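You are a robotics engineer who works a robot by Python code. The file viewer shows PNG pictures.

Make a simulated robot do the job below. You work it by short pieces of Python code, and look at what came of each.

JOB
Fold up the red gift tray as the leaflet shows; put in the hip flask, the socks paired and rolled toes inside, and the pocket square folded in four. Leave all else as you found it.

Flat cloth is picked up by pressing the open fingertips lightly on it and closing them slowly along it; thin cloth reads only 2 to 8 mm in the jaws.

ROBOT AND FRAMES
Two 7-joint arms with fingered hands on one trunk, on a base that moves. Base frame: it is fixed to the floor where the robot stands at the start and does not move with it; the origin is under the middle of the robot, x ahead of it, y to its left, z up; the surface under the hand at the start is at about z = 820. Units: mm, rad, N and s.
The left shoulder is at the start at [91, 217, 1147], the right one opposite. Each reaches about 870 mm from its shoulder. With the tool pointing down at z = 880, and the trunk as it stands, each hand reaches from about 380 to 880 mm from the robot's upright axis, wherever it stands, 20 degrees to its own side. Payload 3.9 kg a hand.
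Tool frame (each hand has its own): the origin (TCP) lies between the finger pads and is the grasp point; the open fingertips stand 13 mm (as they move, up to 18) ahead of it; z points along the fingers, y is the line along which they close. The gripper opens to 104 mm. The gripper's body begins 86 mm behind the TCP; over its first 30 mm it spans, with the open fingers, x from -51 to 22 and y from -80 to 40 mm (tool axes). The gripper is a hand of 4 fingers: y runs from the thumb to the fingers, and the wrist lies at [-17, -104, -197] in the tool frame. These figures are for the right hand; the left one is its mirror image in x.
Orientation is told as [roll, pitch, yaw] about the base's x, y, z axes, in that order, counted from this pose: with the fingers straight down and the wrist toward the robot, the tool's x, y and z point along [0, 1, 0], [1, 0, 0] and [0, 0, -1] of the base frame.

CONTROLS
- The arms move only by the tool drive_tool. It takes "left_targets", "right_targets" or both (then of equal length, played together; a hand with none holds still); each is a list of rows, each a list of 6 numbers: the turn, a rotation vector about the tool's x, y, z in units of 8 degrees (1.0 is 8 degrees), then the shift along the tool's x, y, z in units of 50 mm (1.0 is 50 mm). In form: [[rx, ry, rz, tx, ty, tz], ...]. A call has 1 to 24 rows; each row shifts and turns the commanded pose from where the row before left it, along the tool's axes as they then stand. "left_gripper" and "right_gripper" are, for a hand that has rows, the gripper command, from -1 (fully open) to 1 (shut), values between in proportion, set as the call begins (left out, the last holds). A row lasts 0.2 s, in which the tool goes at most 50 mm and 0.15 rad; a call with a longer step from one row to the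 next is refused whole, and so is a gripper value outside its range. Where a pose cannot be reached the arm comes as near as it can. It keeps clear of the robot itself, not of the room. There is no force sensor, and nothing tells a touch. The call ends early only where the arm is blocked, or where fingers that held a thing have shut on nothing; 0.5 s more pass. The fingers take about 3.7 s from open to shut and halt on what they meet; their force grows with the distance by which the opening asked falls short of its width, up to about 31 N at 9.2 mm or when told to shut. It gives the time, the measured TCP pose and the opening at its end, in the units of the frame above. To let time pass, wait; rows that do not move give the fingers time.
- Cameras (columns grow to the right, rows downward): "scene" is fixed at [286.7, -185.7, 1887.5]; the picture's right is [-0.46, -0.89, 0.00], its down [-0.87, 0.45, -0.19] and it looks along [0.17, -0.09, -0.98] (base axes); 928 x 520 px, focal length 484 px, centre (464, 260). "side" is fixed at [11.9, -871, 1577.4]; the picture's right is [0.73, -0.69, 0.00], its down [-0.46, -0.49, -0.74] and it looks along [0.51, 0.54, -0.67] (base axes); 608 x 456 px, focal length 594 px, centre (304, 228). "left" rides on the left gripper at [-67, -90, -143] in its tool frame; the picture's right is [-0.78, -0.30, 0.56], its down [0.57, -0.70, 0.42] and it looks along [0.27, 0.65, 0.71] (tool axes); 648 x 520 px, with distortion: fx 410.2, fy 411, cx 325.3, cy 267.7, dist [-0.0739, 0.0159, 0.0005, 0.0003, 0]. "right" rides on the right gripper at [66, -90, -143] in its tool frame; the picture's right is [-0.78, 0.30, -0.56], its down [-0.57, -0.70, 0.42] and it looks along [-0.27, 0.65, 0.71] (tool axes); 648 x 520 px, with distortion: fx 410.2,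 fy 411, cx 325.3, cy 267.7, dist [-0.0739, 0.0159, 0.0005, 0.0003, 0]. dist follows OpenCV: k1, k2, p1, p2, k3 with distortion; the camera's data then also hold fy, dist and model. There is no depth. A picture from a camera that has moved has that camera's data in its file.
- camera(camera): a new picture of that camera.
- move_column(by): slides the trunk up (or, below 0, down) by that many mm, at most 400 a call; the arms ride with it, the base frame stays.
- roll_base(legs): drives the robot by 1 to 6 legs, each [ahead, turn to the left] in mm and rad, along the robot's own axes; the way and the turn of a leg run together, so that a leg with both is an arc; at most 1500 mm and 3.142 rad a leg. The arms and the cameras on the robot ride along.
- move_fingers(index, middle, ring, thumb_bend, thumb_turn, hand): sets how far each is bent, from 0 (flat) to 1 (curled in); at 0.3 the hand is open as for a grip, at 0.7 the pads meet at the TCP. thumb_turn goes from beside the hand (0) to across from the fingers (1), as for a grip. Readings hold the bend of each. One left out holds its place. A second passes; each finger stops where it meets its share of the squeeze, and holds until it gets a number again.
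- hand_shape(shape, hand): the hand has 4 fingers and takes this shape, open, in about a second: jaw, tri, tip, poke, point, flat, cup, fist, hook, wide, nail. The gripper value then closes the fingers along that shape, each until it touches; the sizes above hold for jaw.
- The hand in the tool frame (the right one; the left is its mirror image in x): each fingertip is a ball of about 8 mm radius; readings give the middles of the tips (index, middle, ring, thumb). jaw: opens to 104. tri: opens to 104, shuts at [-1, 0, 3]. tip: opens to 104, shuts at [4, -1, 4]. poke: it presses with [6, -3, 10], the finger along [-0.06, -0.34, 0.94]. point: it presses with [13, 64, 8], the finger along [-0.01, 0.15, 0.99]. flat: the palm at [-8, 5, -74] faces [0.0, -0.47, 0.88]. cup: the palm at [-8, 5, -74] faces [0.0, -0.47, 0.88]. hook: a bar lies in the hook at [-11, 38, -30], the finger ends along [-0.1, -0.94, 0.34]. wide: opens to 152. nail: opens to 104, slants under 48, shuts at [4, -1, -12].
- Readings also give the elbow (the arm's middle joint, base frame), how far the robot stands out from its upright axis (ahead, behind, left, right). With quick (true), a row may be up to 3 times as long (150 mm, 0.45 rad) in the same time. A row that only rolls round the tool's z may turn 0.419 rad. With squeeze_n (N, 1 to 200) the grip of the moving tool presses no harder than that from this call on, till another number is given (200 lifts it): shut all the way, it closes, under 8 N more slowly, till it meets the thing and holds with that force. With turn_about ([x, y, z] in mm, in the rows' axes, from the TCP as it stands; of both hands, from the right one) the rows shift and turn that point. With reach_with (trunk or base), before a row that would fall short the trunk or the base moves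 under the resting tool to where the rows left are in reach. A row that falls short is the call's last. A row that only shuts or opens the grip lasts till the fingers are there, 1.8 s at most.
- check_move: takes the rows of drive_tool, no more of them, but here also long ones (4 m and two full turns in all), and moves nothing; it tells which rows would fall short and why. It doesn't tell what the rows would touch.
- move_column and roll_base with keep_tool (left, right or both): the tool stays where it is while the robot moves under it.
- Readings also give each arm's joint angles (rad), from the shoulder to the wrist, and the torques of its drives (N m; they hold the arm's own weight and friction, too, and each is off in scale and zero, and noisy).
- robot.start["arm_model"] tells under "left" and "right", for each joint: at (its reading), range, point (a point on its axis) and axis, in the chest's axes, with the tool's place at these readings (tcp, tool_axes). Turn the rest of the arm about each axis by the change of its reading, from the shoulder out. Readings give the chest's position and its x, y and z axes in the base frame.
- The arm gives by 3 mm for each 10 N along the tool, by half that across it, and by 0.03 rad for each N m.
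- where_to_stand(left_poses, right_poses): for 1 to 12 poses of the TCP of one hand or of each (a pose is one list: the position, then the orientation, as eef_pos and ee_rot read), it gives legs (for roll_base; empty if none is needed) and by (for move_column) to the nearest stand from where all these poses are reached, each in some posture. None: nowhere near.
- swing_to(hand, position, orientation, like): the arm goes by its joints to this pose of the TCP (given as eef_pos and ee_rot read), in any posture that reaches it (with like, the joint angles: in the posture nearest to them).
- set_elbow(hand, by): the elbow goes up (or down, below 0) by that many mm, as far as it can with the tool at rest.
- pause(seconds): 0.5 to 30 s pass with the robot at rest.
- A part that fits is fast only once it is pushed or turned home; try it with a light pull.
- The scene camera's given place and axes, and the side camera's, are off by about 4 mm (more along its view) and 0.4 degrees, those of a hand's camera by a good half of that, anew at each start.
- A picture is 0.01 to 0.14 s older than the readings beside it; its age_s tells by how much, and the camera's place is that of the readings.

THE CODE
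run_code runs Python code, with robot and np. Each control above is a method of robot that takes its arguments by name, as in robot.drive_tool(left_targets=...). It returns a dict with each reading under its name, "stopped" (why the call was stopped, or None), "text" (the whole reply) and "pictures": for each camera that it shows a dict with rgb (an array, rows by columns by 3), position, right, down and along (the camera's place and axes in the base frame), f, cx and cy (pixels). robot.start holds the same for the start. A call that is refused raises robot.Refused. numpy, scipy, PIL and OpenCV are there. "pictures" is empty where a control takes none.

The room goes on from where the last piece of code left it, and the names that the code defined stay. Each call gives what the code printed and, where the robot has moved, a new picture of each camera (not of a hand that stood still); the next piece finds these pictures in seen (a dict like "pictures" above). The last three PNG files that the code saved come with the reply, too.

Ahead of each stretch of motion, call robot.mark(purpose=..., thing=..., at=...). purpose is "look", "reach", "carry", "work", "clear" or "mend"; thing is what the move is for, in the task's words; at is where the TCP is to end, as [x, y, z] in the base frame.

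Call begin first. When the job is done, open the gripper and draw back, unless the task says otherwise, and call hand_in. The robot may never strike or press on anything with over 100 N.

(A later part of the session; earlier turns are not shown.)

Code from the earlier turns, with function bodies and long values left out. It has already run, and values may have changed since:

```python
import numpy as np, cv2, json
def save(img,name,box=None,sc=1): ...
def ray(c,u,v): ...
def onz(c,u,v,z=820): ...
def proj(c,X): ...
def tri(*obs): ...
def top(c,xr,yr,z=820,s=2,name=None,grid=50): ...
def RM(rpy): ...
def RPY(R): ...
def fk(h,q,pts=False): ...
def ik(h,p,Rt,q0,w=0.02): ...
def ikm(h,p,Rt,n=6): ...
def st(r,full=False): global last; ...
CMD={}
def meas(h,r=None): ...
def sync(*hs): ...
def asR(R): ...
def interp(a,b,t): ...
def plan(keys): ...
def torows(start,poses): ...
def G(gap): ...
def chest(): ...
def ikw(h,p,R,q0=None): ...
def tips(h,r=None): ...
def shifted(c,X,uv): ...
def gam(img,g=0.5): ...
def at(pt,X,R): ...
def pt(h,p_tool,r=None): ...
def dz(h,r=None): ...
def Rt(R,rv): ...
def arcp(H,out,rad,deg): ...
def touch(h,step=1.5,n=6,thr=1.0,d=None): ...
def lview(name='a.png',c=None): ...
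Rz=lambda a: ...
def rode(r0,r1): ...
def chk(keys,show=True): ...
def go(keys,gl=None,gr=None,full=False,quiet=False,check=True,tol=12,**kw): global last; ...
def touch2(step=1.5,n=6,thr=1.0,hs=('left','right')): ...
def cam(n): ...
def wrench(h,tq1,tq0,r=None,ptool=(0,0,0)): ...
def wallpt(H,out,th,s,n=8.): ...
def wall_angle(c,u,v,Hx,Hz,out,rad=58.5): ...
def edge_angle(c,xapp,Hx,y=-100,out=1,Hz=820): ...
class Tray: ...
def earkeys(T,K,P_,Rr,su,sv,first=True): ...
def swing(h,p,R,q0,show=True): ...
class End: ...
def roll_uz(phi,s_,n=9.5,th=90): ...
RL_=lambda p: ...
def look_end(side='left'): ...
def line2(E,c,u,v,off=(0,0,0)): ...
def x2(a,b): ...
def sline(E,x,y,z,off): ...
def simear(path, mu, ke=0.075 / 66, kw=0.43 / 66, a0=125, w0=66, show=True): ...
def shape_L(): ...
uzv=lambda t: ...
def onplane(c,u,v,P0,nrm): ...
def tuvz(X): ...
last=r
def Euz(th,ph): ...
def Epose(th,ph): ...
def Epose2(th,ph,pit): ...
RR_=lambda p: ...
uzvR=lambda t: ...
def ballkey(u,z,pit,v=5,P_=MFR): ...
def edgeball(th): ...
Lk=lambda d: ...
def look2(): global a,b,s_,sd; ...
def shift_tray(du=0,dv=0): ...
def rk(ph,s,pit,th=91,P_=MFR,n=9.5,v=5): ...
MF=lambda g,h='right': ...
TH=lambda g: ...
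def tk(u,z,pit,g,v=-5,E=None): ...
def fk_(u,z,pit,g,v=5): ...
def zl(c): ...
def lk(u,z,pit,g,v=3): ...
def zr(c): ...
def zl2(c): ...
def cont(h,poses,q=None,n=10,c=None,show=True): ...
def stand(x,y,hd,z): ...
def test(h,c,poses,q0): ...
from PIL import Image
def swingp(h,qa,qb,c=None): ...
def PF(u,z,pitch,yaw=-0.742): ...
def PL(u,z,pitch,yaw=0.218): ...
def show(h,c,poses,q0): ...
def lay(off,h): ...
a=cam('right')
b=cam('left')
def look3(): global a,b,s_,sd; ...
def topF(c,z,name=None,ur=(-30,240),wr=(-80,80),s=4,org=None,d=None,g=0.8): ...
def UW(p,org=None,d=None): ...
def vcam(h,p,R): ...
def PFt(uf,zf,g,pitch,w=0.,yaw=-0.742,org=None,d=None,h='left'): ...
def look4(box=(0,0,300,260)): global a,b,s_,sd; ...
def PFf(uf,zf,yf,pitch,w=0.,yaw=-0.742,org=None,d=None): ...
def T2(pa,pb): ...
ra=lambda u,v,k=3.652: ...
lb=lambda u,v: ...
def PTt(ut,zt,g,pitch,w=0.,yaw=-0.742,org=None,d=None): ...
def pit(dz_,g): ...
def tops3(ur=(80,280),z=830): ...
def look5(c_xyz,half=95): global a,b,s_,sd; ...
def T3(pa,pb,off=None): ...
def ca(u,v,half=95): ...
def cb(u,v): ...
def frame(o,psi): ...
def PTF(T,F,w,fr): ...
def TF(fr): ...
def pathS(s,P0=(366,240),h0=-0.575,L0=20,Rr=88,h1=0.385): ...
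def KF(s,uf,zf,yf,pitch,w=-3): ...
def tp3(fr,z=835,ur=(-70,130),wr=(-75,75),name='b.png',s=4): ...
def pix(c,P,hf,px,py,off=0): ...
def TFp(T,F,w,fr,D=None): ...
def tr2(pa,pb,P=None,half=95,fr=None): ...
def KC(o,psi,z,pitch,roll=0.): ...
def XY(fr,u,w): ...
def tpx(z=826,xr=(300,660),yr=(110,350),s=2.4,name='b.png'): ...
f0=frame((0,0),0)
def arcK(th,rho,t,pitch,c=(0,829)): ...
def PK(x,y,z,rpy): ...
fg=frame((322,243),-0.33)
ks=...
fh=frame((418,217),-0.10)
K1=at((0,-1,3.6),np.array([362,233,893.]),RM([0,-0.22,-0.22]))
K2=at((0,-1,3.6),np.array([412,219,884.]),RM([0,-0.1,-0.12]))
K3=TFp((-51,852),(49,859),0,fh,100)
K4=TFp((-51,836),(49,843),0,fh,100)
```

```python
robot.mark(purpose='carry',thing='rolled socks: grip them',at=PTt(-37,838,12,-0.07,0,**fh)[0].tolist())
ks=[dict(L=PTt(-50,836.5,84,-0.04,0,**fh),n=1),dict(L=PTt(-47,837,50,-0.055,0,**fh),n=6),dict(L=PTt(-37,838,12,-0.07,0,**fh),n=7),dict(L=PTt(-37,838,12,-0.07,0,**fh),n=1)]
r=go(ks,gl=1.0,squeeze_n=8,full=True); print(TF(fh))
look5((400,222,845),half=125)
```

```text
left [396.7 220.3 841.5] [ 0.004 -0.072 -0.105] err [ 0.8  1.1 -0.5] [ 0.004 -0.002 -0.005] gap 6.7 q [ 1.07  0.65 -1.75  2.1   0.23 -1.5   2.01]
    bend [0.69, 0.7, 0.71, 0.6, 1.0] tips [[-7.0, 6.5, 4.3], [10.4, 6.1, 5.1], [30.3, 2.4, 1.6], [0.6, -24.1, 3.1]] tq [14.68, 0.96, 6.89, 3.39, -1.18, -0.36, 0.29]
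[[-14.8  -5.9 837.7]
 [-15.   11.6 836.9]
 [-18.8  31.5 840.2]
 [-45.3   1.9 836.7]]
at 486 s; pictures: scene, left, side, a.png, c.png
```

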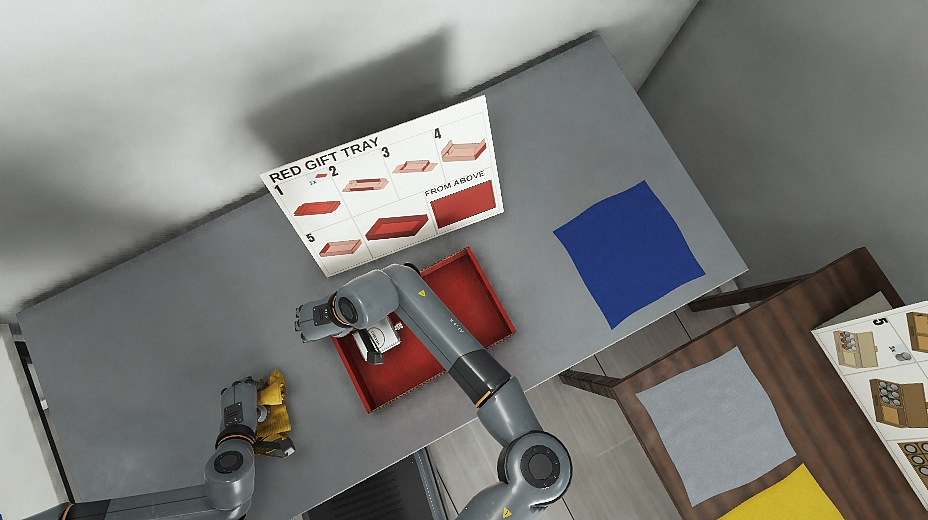

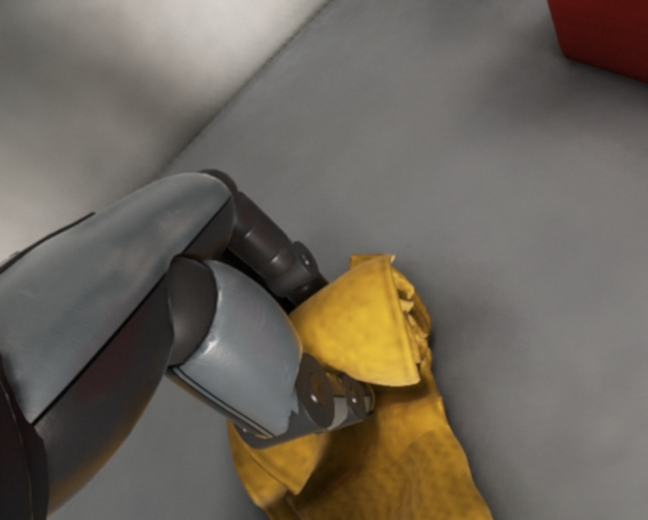

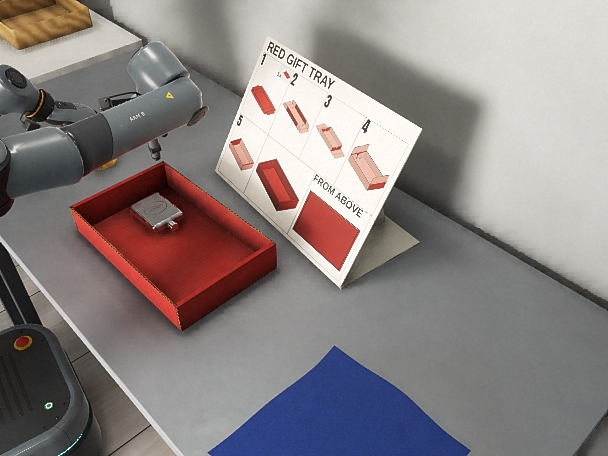

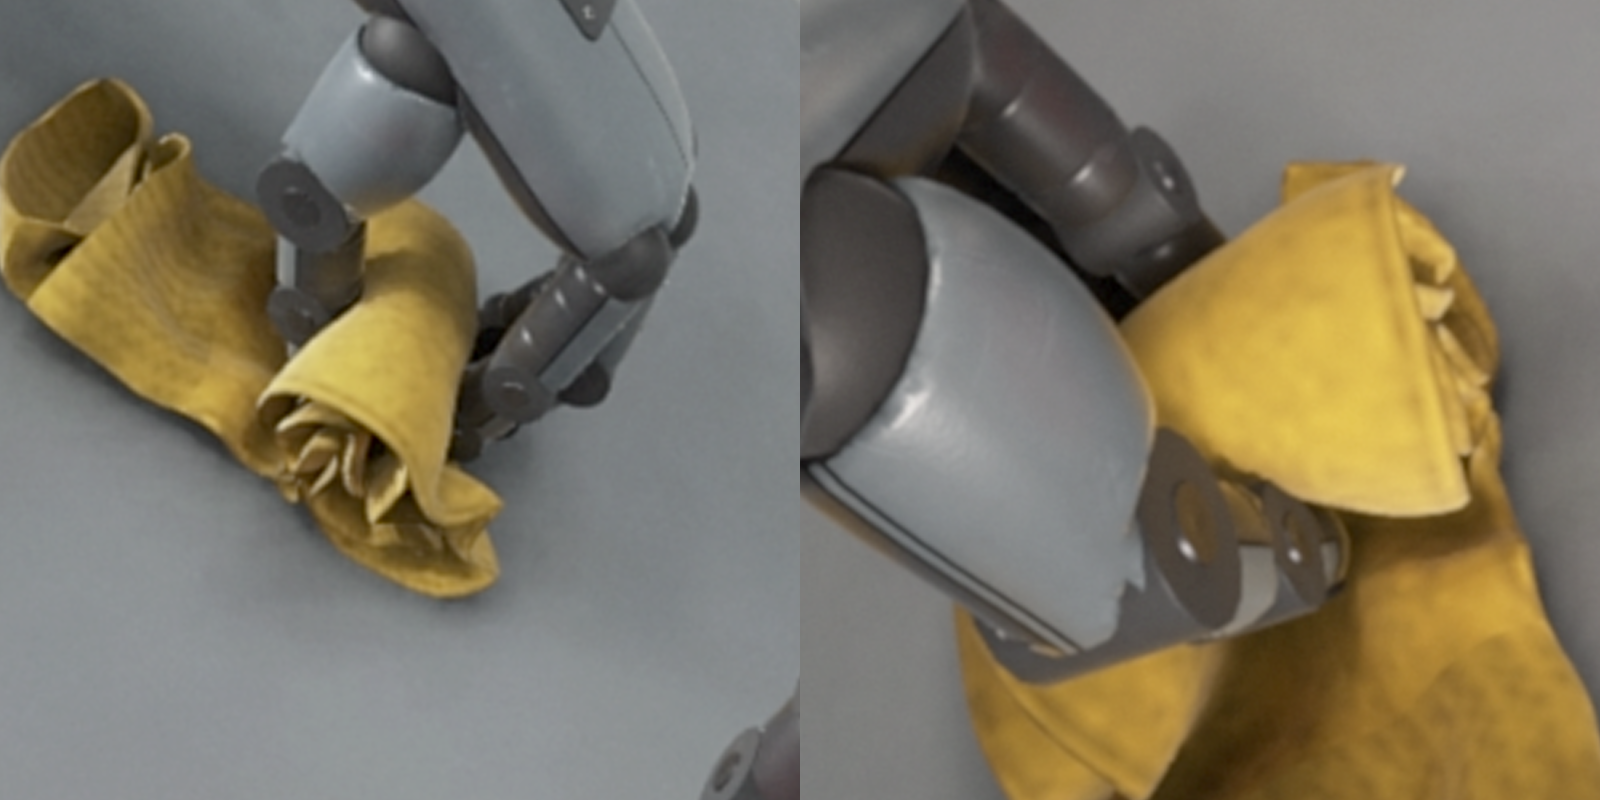

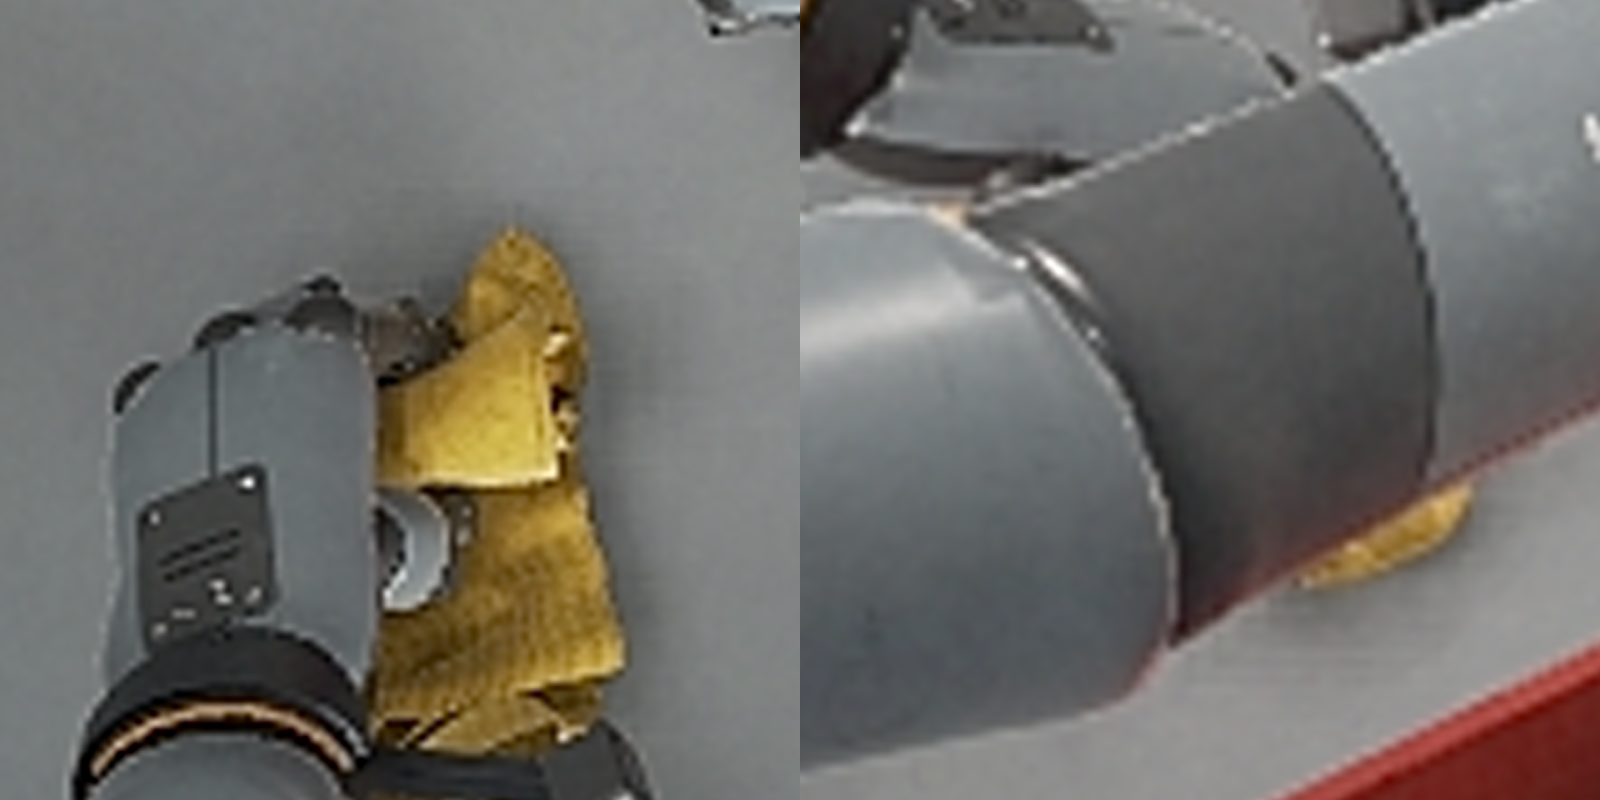

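```python
st(last,True)
print(TF(fh))
PCo=(0,-9,4)   # pinch centre in the tool frame now
def PR(x,y,z,rpy): return at(PCo,np.array([x,y,z],float),RM(rpy))
pR,RR=CMD['right']
Rk=(np.array([405,-265,965.]),RM([0,0,1.35]))
ks=[dict(L=PR(382,220,868,[0,-0.1,-0.1]),v=18),
    dict(L=PR(400,205,935,[0,-0.18,-0.06]),R=(pR+[-5,-50,8],None),v=30),
    dict(L=PR(470,120,940,[0,-0.22,0.0]),R=(pR+[-20,-170,15],RM([0,0,1.3])),v=40),
    dict(L=PR(515,20,940,[0,-0.25,0.03]),R=Rk,v=40),
    dict(L=PR(515,-40,935,[0,-0.25,0.03])),
    dict(L=PR(405,-45,912,[0,0.1,0.03])),
    dict(L=PR(315,-48,842,[0,0.35,0.03]))]
print(chk(ks))
s_=cam('scene'); Image.fromarray(top(s_,(230,620),(-330,120),z=882,s=2)).save('a.png')
```

```text
left [396.7 220.3 841.5] [ 0.004 -0.072 -0.105] jaw gap 6.7 q [ 1.07  0.65 -1.75  2.1   0.23 -1.5   2.01]
    bend [0.69, 0.7, 0.71, 0.6, 1.0] tips [[-7.0, 6.5, 4.3], [10.4, 6.1, 5.1], [30.3, 2.4, 1.6], [0.6, -24.1, 3.1]] tq [14.68, 0.96, 6.89, 3.39, -1.18, -0.36, 0.29] elb [342.1, 578.1, 1126.1]
right [440.   14.4 949.7] [0.002 0.004 1.25 ] jaw gap 42.8 q [ 0.63  1.24 -0.76  1.59 -1.2   1.12  1.98]
    bend [0.53, 0.53, 0.53, 0.54, 1.0] tips [[9.8, 30.4, 4.6], [-10.9, 30.2, 4.2], [-31.4, 30.0, 1.3], [-0.4, -31.0, 3.2]] tq [9.97, 8.36, 7.7, 1.46, 1.37, -0.16, 0.09] elb [99.0, -199.0, 1165.0]
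base [-36.1, 301.9, -0.154] chest [-36.1, 301.7, 1228.3] t 485.3
[[-14.8  -5.9 837.7]
 [-15.   11.6 836.9]
 [-18.8  31.5 840.2]
 [-45.3   1.9 836.7]]
20 rows; left hand would fall short: row 14, 20 (row 14: the arm would meet the robot's body; short by 4.0 mm and 0.0 rad; the last pose is in reach with the trunk moved by -50.0 mm; with reach_with the robot looks for a place from which the rows are in reach)
left fingertips at the last pose, as now bent (base frame): [[330.0, -54.0, 834.0], [328.0, -36.0, 834.0], [325.0, -17.0, 840.0], [301.0, -47.0, 845.0]]
right fingertips at the last pose, as now bent (base frame): [[402.0, -234.0, 961.0], [422.0, -239.0, 961.0], [443.0, -243.0, 964.0], [398.0, -296.0, 962.0]]
False
at 486 s; pictures: scene, side, a.png
```

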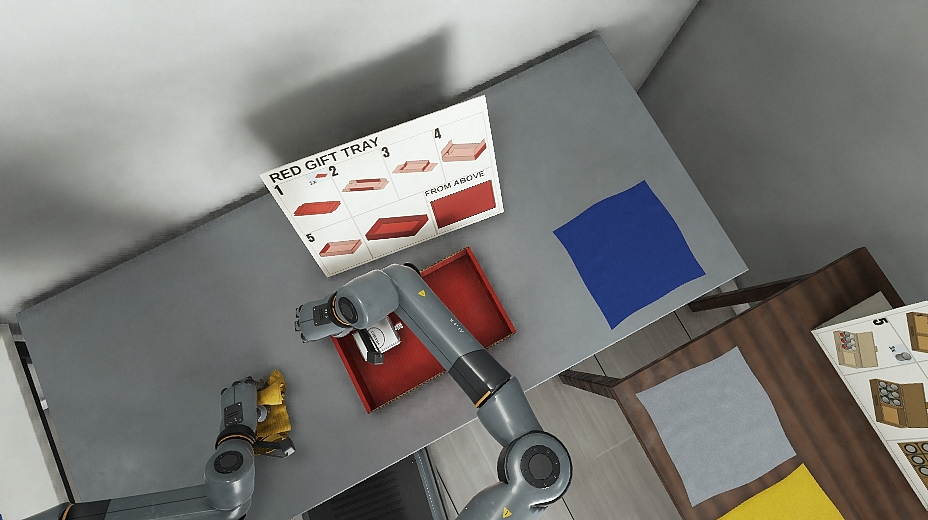

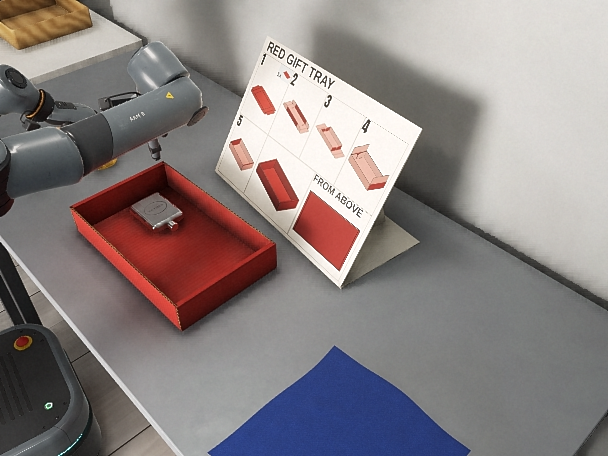

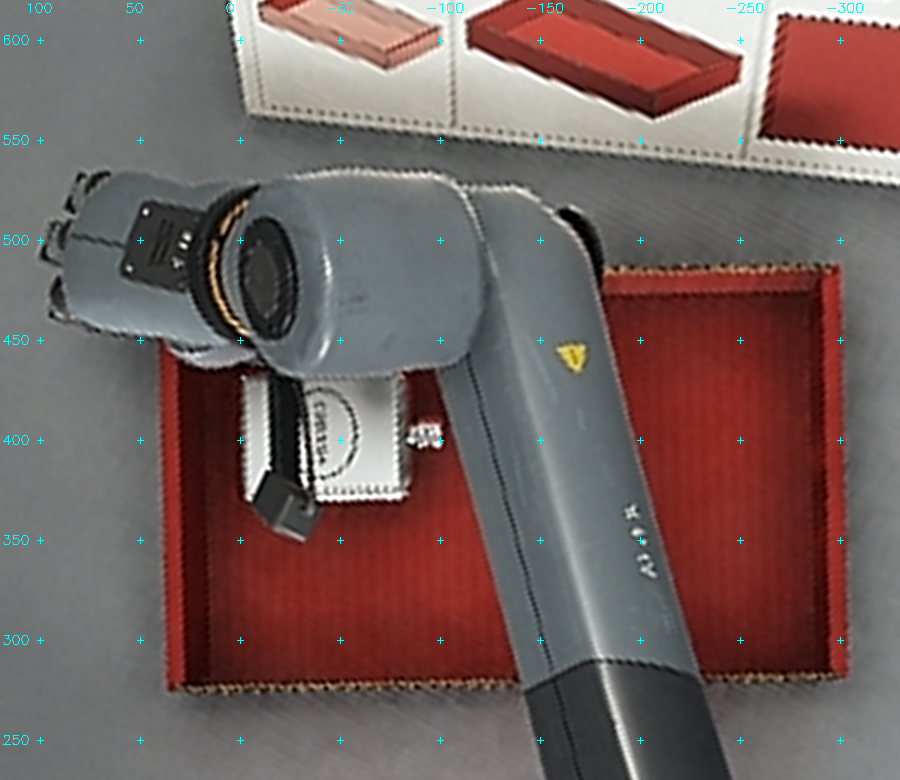

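```python
robot.mark(purpose='carry',thing='rolled socks into the tray',at=PR(315,-48,842,[0,0.35,0.03])[0].tolist())
ks=[dict(L=PR(384,220,868,[0,-0.12,-0.1]),v=16),dict(L=PR(398,212,905,[0,-0.2,-0.07]),v=22),dict(L=PR(425,190,935,[0,-0.28,-0.04]),v=25)]
r=go(ks,full=True)
look5((420,190,900),half=160)
Image.fromarray(np.hstack([gam(b['rgb'],0.75),gam(a['rgb'],0.75)])).save('b.png')
```

```text
left [433.4 189.7 940.9] [ 0.003 -0.281 -0.047] err [ 0.9  0.  -0.4] [ 0.003 -0.001 -0.006] gap 3.4 q [ 1.2   0.6  -1.65  2.13  0.24 -1.71  2.01]
    bend [0.67, 0.7, 0.71, 0.6, 1.0] tips [[-6.5, 5.0, 4.7], [10.4, 6.1, 5.1], [30.3, 2.4, 1.6], [0.9, -22.7, 3.3]] tq [15.21, 1.59, 7.65, 2.46, -1.62, -0.54, 0.37]
at 488 s; pictures: scene, left, side, a.png, c.png, b.png
```

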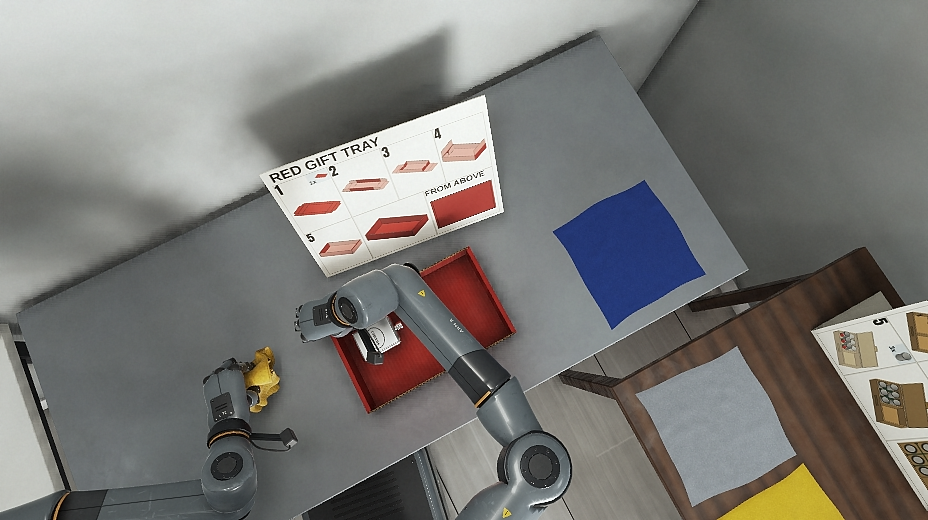

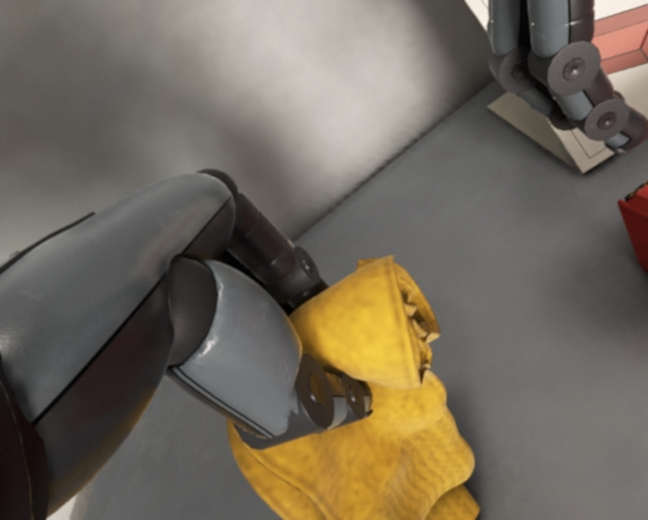

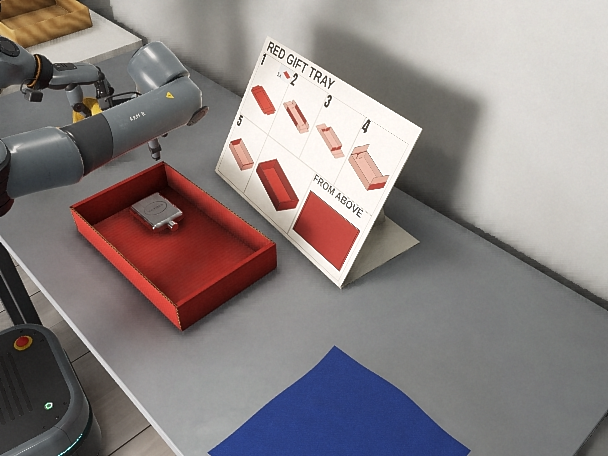

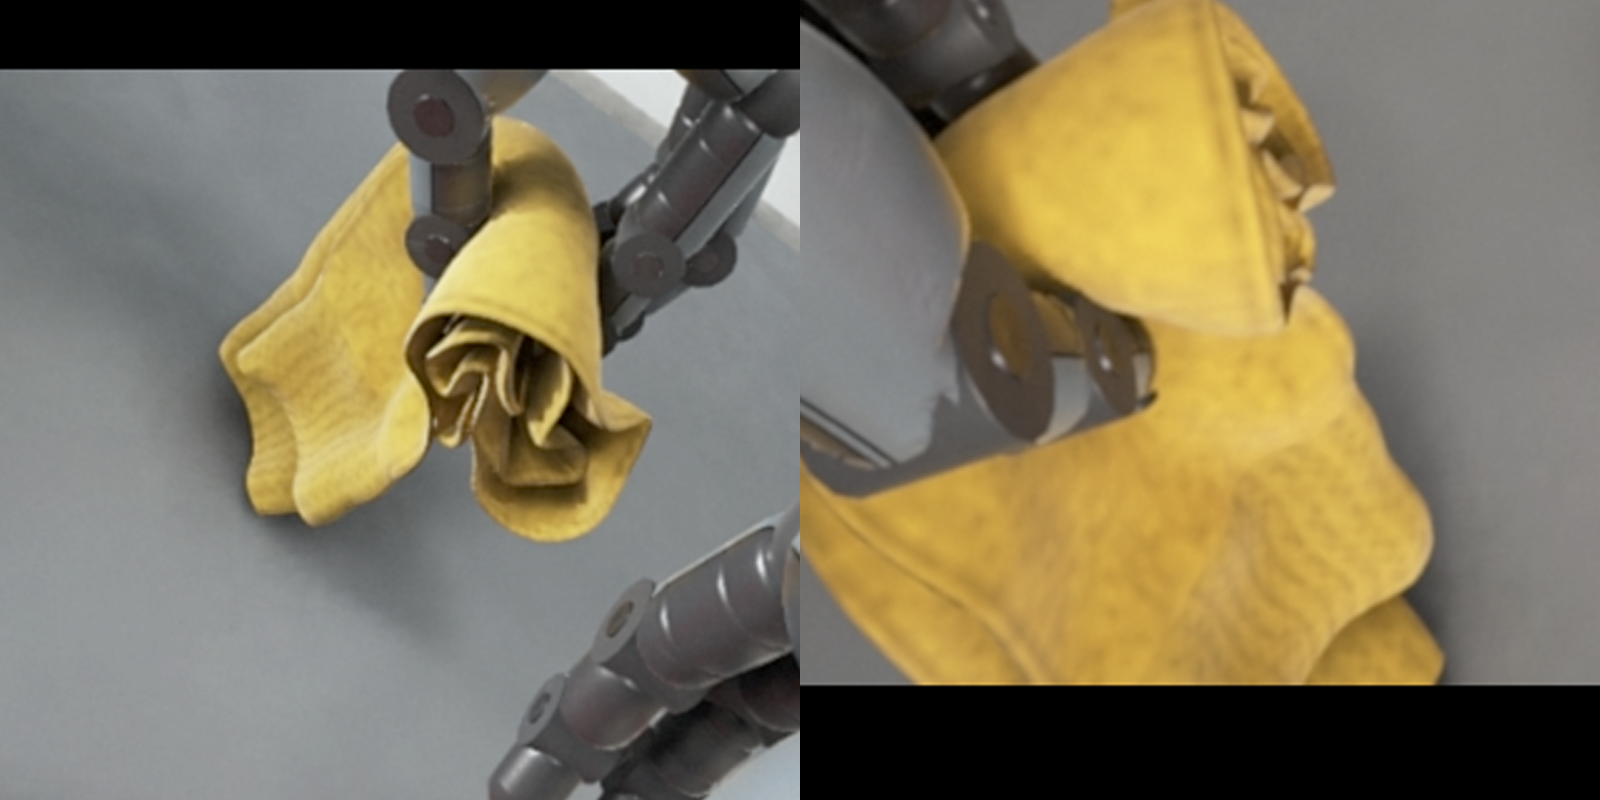

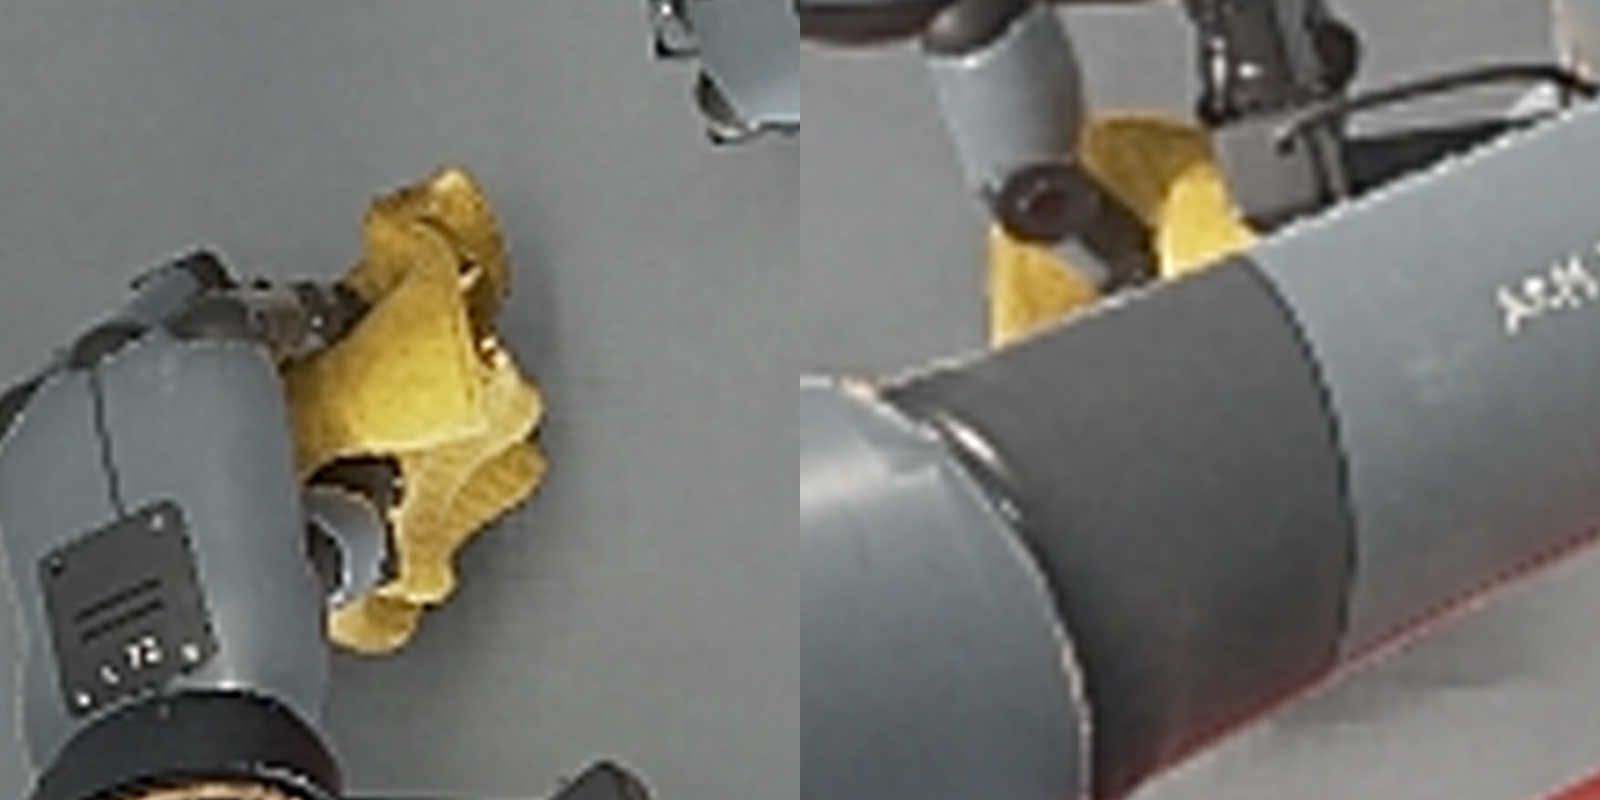

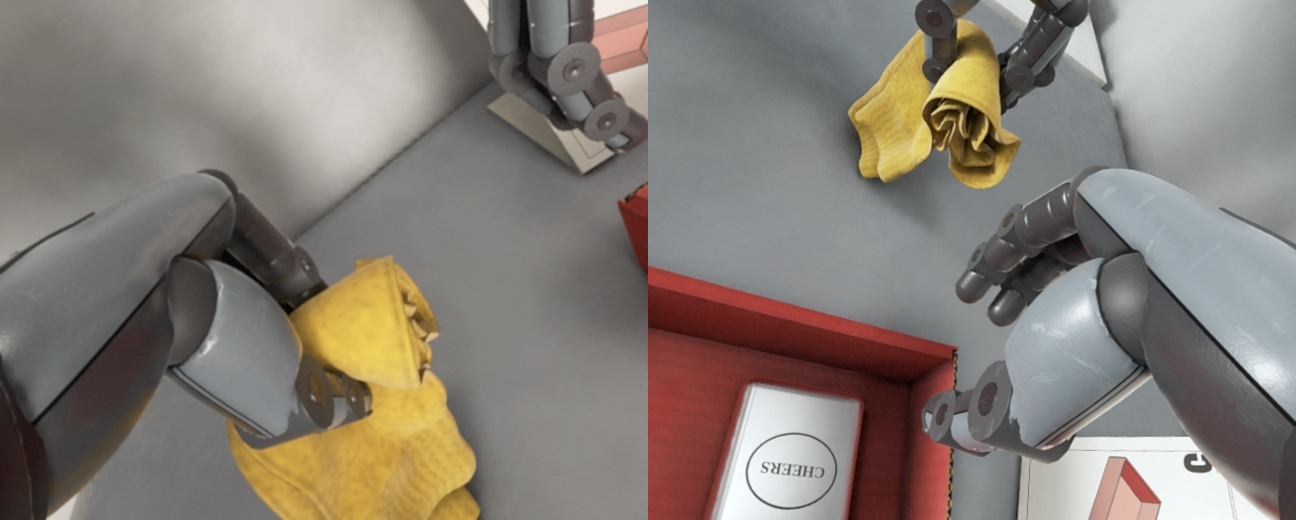

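```python
P=(420,190,900)
print('A cuff R',tr2((318,524),(1428,560),P,half=160,fr=f0))
print('B cuff R',tr2((262,513),(1442,668),P,half=160,fr=f0))
print('top rear R',tr2((410,338),(1283,328),P,half=160,fr=f0))
print('heel fold',tr2((650,422),(1112,5),P,half=160,fr=f0))
def pixs(c,P,hf,px,py,off=0): return pix(c,np.array(P)+[14,3,4],hf,px,py,off)
def tr3(pa,ps,P,half):
    ua=pix(a,P,half,*pa); us=pixs(s_,P,55,*ps); X,e=tri((a,*ua),(s_,*us)); return X-[12,3,0],e
print('B cuff R',tr3((262,513),(543,465),P,160))
print('B cuff L',tr3((222,352),(345,640),P,160))
print('heel tip',tr3((650,422),(452,172),P,160))
print('heel low',tr3((550,540),(505,265),P,160))
print(tips('left'))
```

```text
A cuff R (array([413.8, 182.9, 839.9]), [7.1, 7.1])
B cuff R (array([399.9, 193. , 824.3]), [5.4, 5.4])
top rear R (array([402. , 163.9, 935.2]), [5.2, 5.2])
heel fold (array([468.3, 163.5, 949.2]), [4.2, 4.2])
B cuff R (array([394.8, 189.6, 828.2]), [2.4, 2.4])
B cuff L (array([371.6, 261.2, 822.9]), [7.0, 7.0])
heel tip (array([452.6, 135.6, 967.3]), [7.7, 7.7])
heel low (array([444.3, 141.8, 920.5]), [5.9, 5.9])
[[439.2 182.9 937.8]
 [441.1 199.8 937.7]
 [437.5 219.8 940.1]
 [412.6 191.6 931.4]]
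at 488 s; pictures: none, as the robot has not moved
```

```python
r=robot.roll_base(legs=[[0,-0.42]],keep_tool='left'); st(r,True); sync()
print(r['text'][:300])
pR,RR=CMD['right']
Rk=(np.array([345,-285,965.]),RM([0,0,1.2]))
ksA=[dict(L=PR(490,130,946,[0,-0.28,0.0]),R=((pR+Rk[0])/2,RM([0,0,1.02])),v=30),
    dict(L=PR(526,50,947,[0,-0.28,0.02]),R=Rk,v=30),
    dict(L=PR(527,-40,947,[0,-0.28,0.03]),v=30),
    dict(L=PR(515,-62,945,[0,-0.26,0.03]),v=25)]
ksB=[dict(L=PR(470,-62,932,[0,-0.12,0.03]),v=18),dict(L=PR(420,-62,918,[0,0.12,0.03]),v=18),dict(L=PR(375,-62,892,[0,0.35,0.03]),v=18),dict(L=PR(330,-62,868,[0,0.55,0.03]),v=18),dict(L=PR(312,-62,845,[0,0.5,0.03]),v=18)]
print(chk(ksA+ksB))
```

```text
left [433.6 193.3 940.7] [ 0.004 -0.281 -0.038] jaw gap 3.4 q [ 1.03  1.1  -1.66  2.45  0.2  -1.84  2.21]
    bend [0.67, 0.7, 0.71, 0.6, 1.0] tips [[-6.5, 5.0, 4.7], [10.4, 6.1, 5.1], [30.3, 2.4, 1.6], [0.9, -22.7, 3.3]] tq [12.96, 2.93, 6.5, 2.88, -1.5, -0.61, 0.32] elb [430.2, 518.9, 1181.0]
right [ 284.3 -153.2  949.1] [-0.002  0.002  0.836] jaw gap 42.8 q [ 0.63  1.24 -0.76  1.59 -1.2   1.12  1.97]
    bend [0.53, 0.53, 0.53, 0.54, 1.0] tips [[9.8, 30.4, 4.6], [-10.9, 30.2, 4.2], [-31.4, 30.0, 1.3], [-0.4, -31.0, 3.2]] tq [10.1, 7.96, 7.62, 0.87, 1.3, -0.17, 0.1] elb [-114.0, -211.2, 1164.9]
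base [-35.1, 305.5, -0.566] chest [-36.2, 301.6, 1228.3] t 494.4
clock: 494.4
left_eef_pos: [433.6, 193.3, 940.7]
left_ee_rot: [0.004, -0.281, -0.038]
left_finger_gap: 3.4
left_shape: jaw
left_bend: [0.67, 0.7, 0.71, 0.6, 1.0]
left_fingertips: [[-6.5, 5.0, 4.7], [10.4, 6.1, 5.1], [30.3, 2.4, 1.6], [0.9, -22.7, 3.3]]
left_joint angles: [1.03, 1.101, -1.66, 2.449, 
26 rows; ok
True
at 495 s; pictures: scene, right, left, side
```

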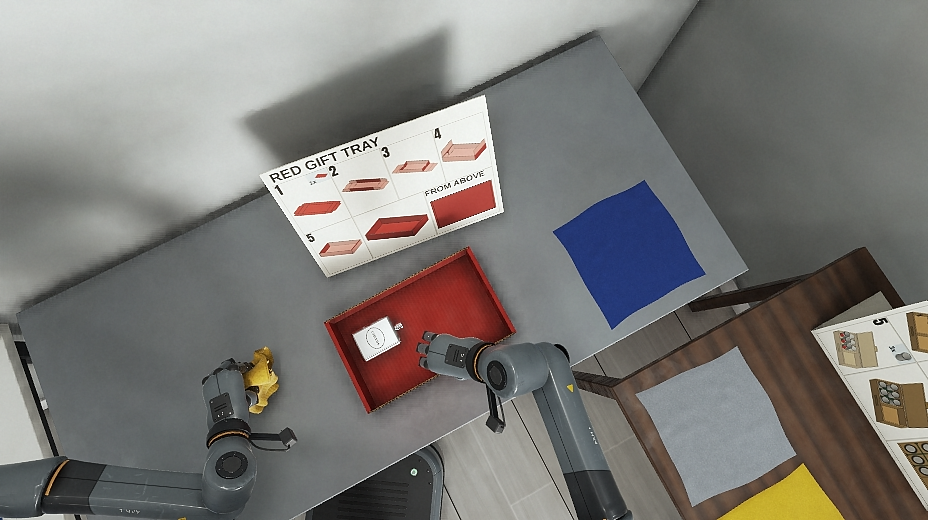

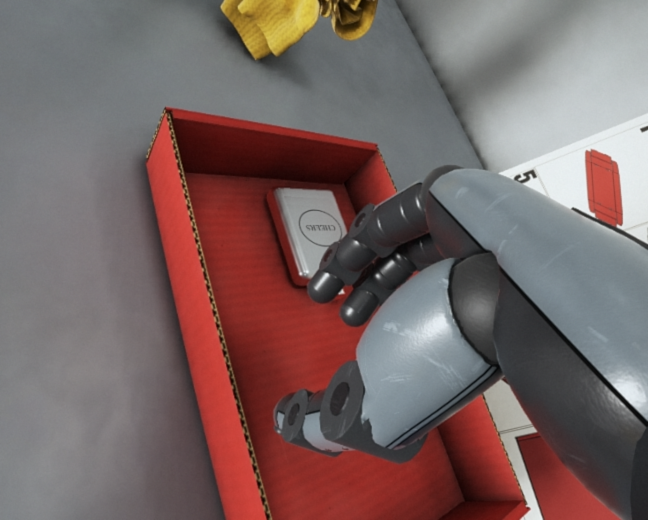

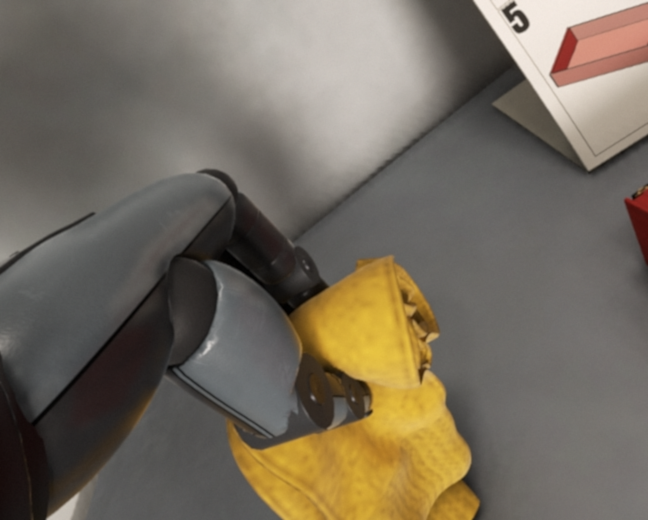

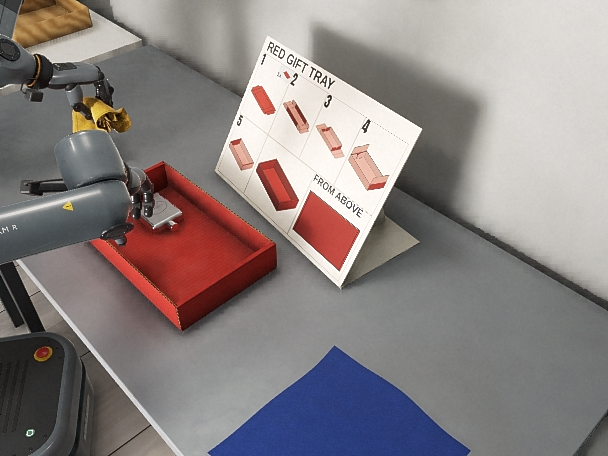

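```python
b=cam('left'); a=cam('right')
print('leaflet corner',onz(b,590,170,821),'tray corner',onz(b,626,201,882))
print('right cam: tray corners',onz(a,165,108,882),onz(a,377,145,882),'flask',onz(a,273,189,843),onz(a,331,190,843))
c1=onz(b,626,201,882); c2=onz(b,590,170,821)
assert 455<c1[0]<482 and c2[0]>548
r=go(ksA)
look5((505,-50,900),half=130)
Image.fromarray(np.hstack([gam(b['rgb'],0.75),gam(a['rgb'],0.75)])).save('b.png')
```

```text
leaflet corner [562.36826305   4.4786057  821.        ] tray corner [460.93780957  43.76528598 882.        ]
right cam: tray corners [267.64065424  38.00449027 882.        ] [477.315597    42.70352991 882.        ] flask [366.14002315   6.27286795 843.        ] [433.60578681  11.04943416 843.        ]
left [522.8 -61.8 950.7] [ 0.002 -0.26   0.03 ] err [ 0.1 -0.  -0.5] [0.002 0.    0.001] gap 3.4 q [ 1.32  0.36 -1.51  1.38  0.56 -1.63  2.  ]
right [ 344.9 -284.4  965.7] [0.003 0.002 1.203] err [-0.1  0.6  0.7] [-0.001  0.004  0.003] gap 42.8 q [ 1.11  0.82 -0.92  0.52 -1.2   1.66  1.24]
at 498 s; pictures: scene, right, left, side, a.png, c.png, b.png
```

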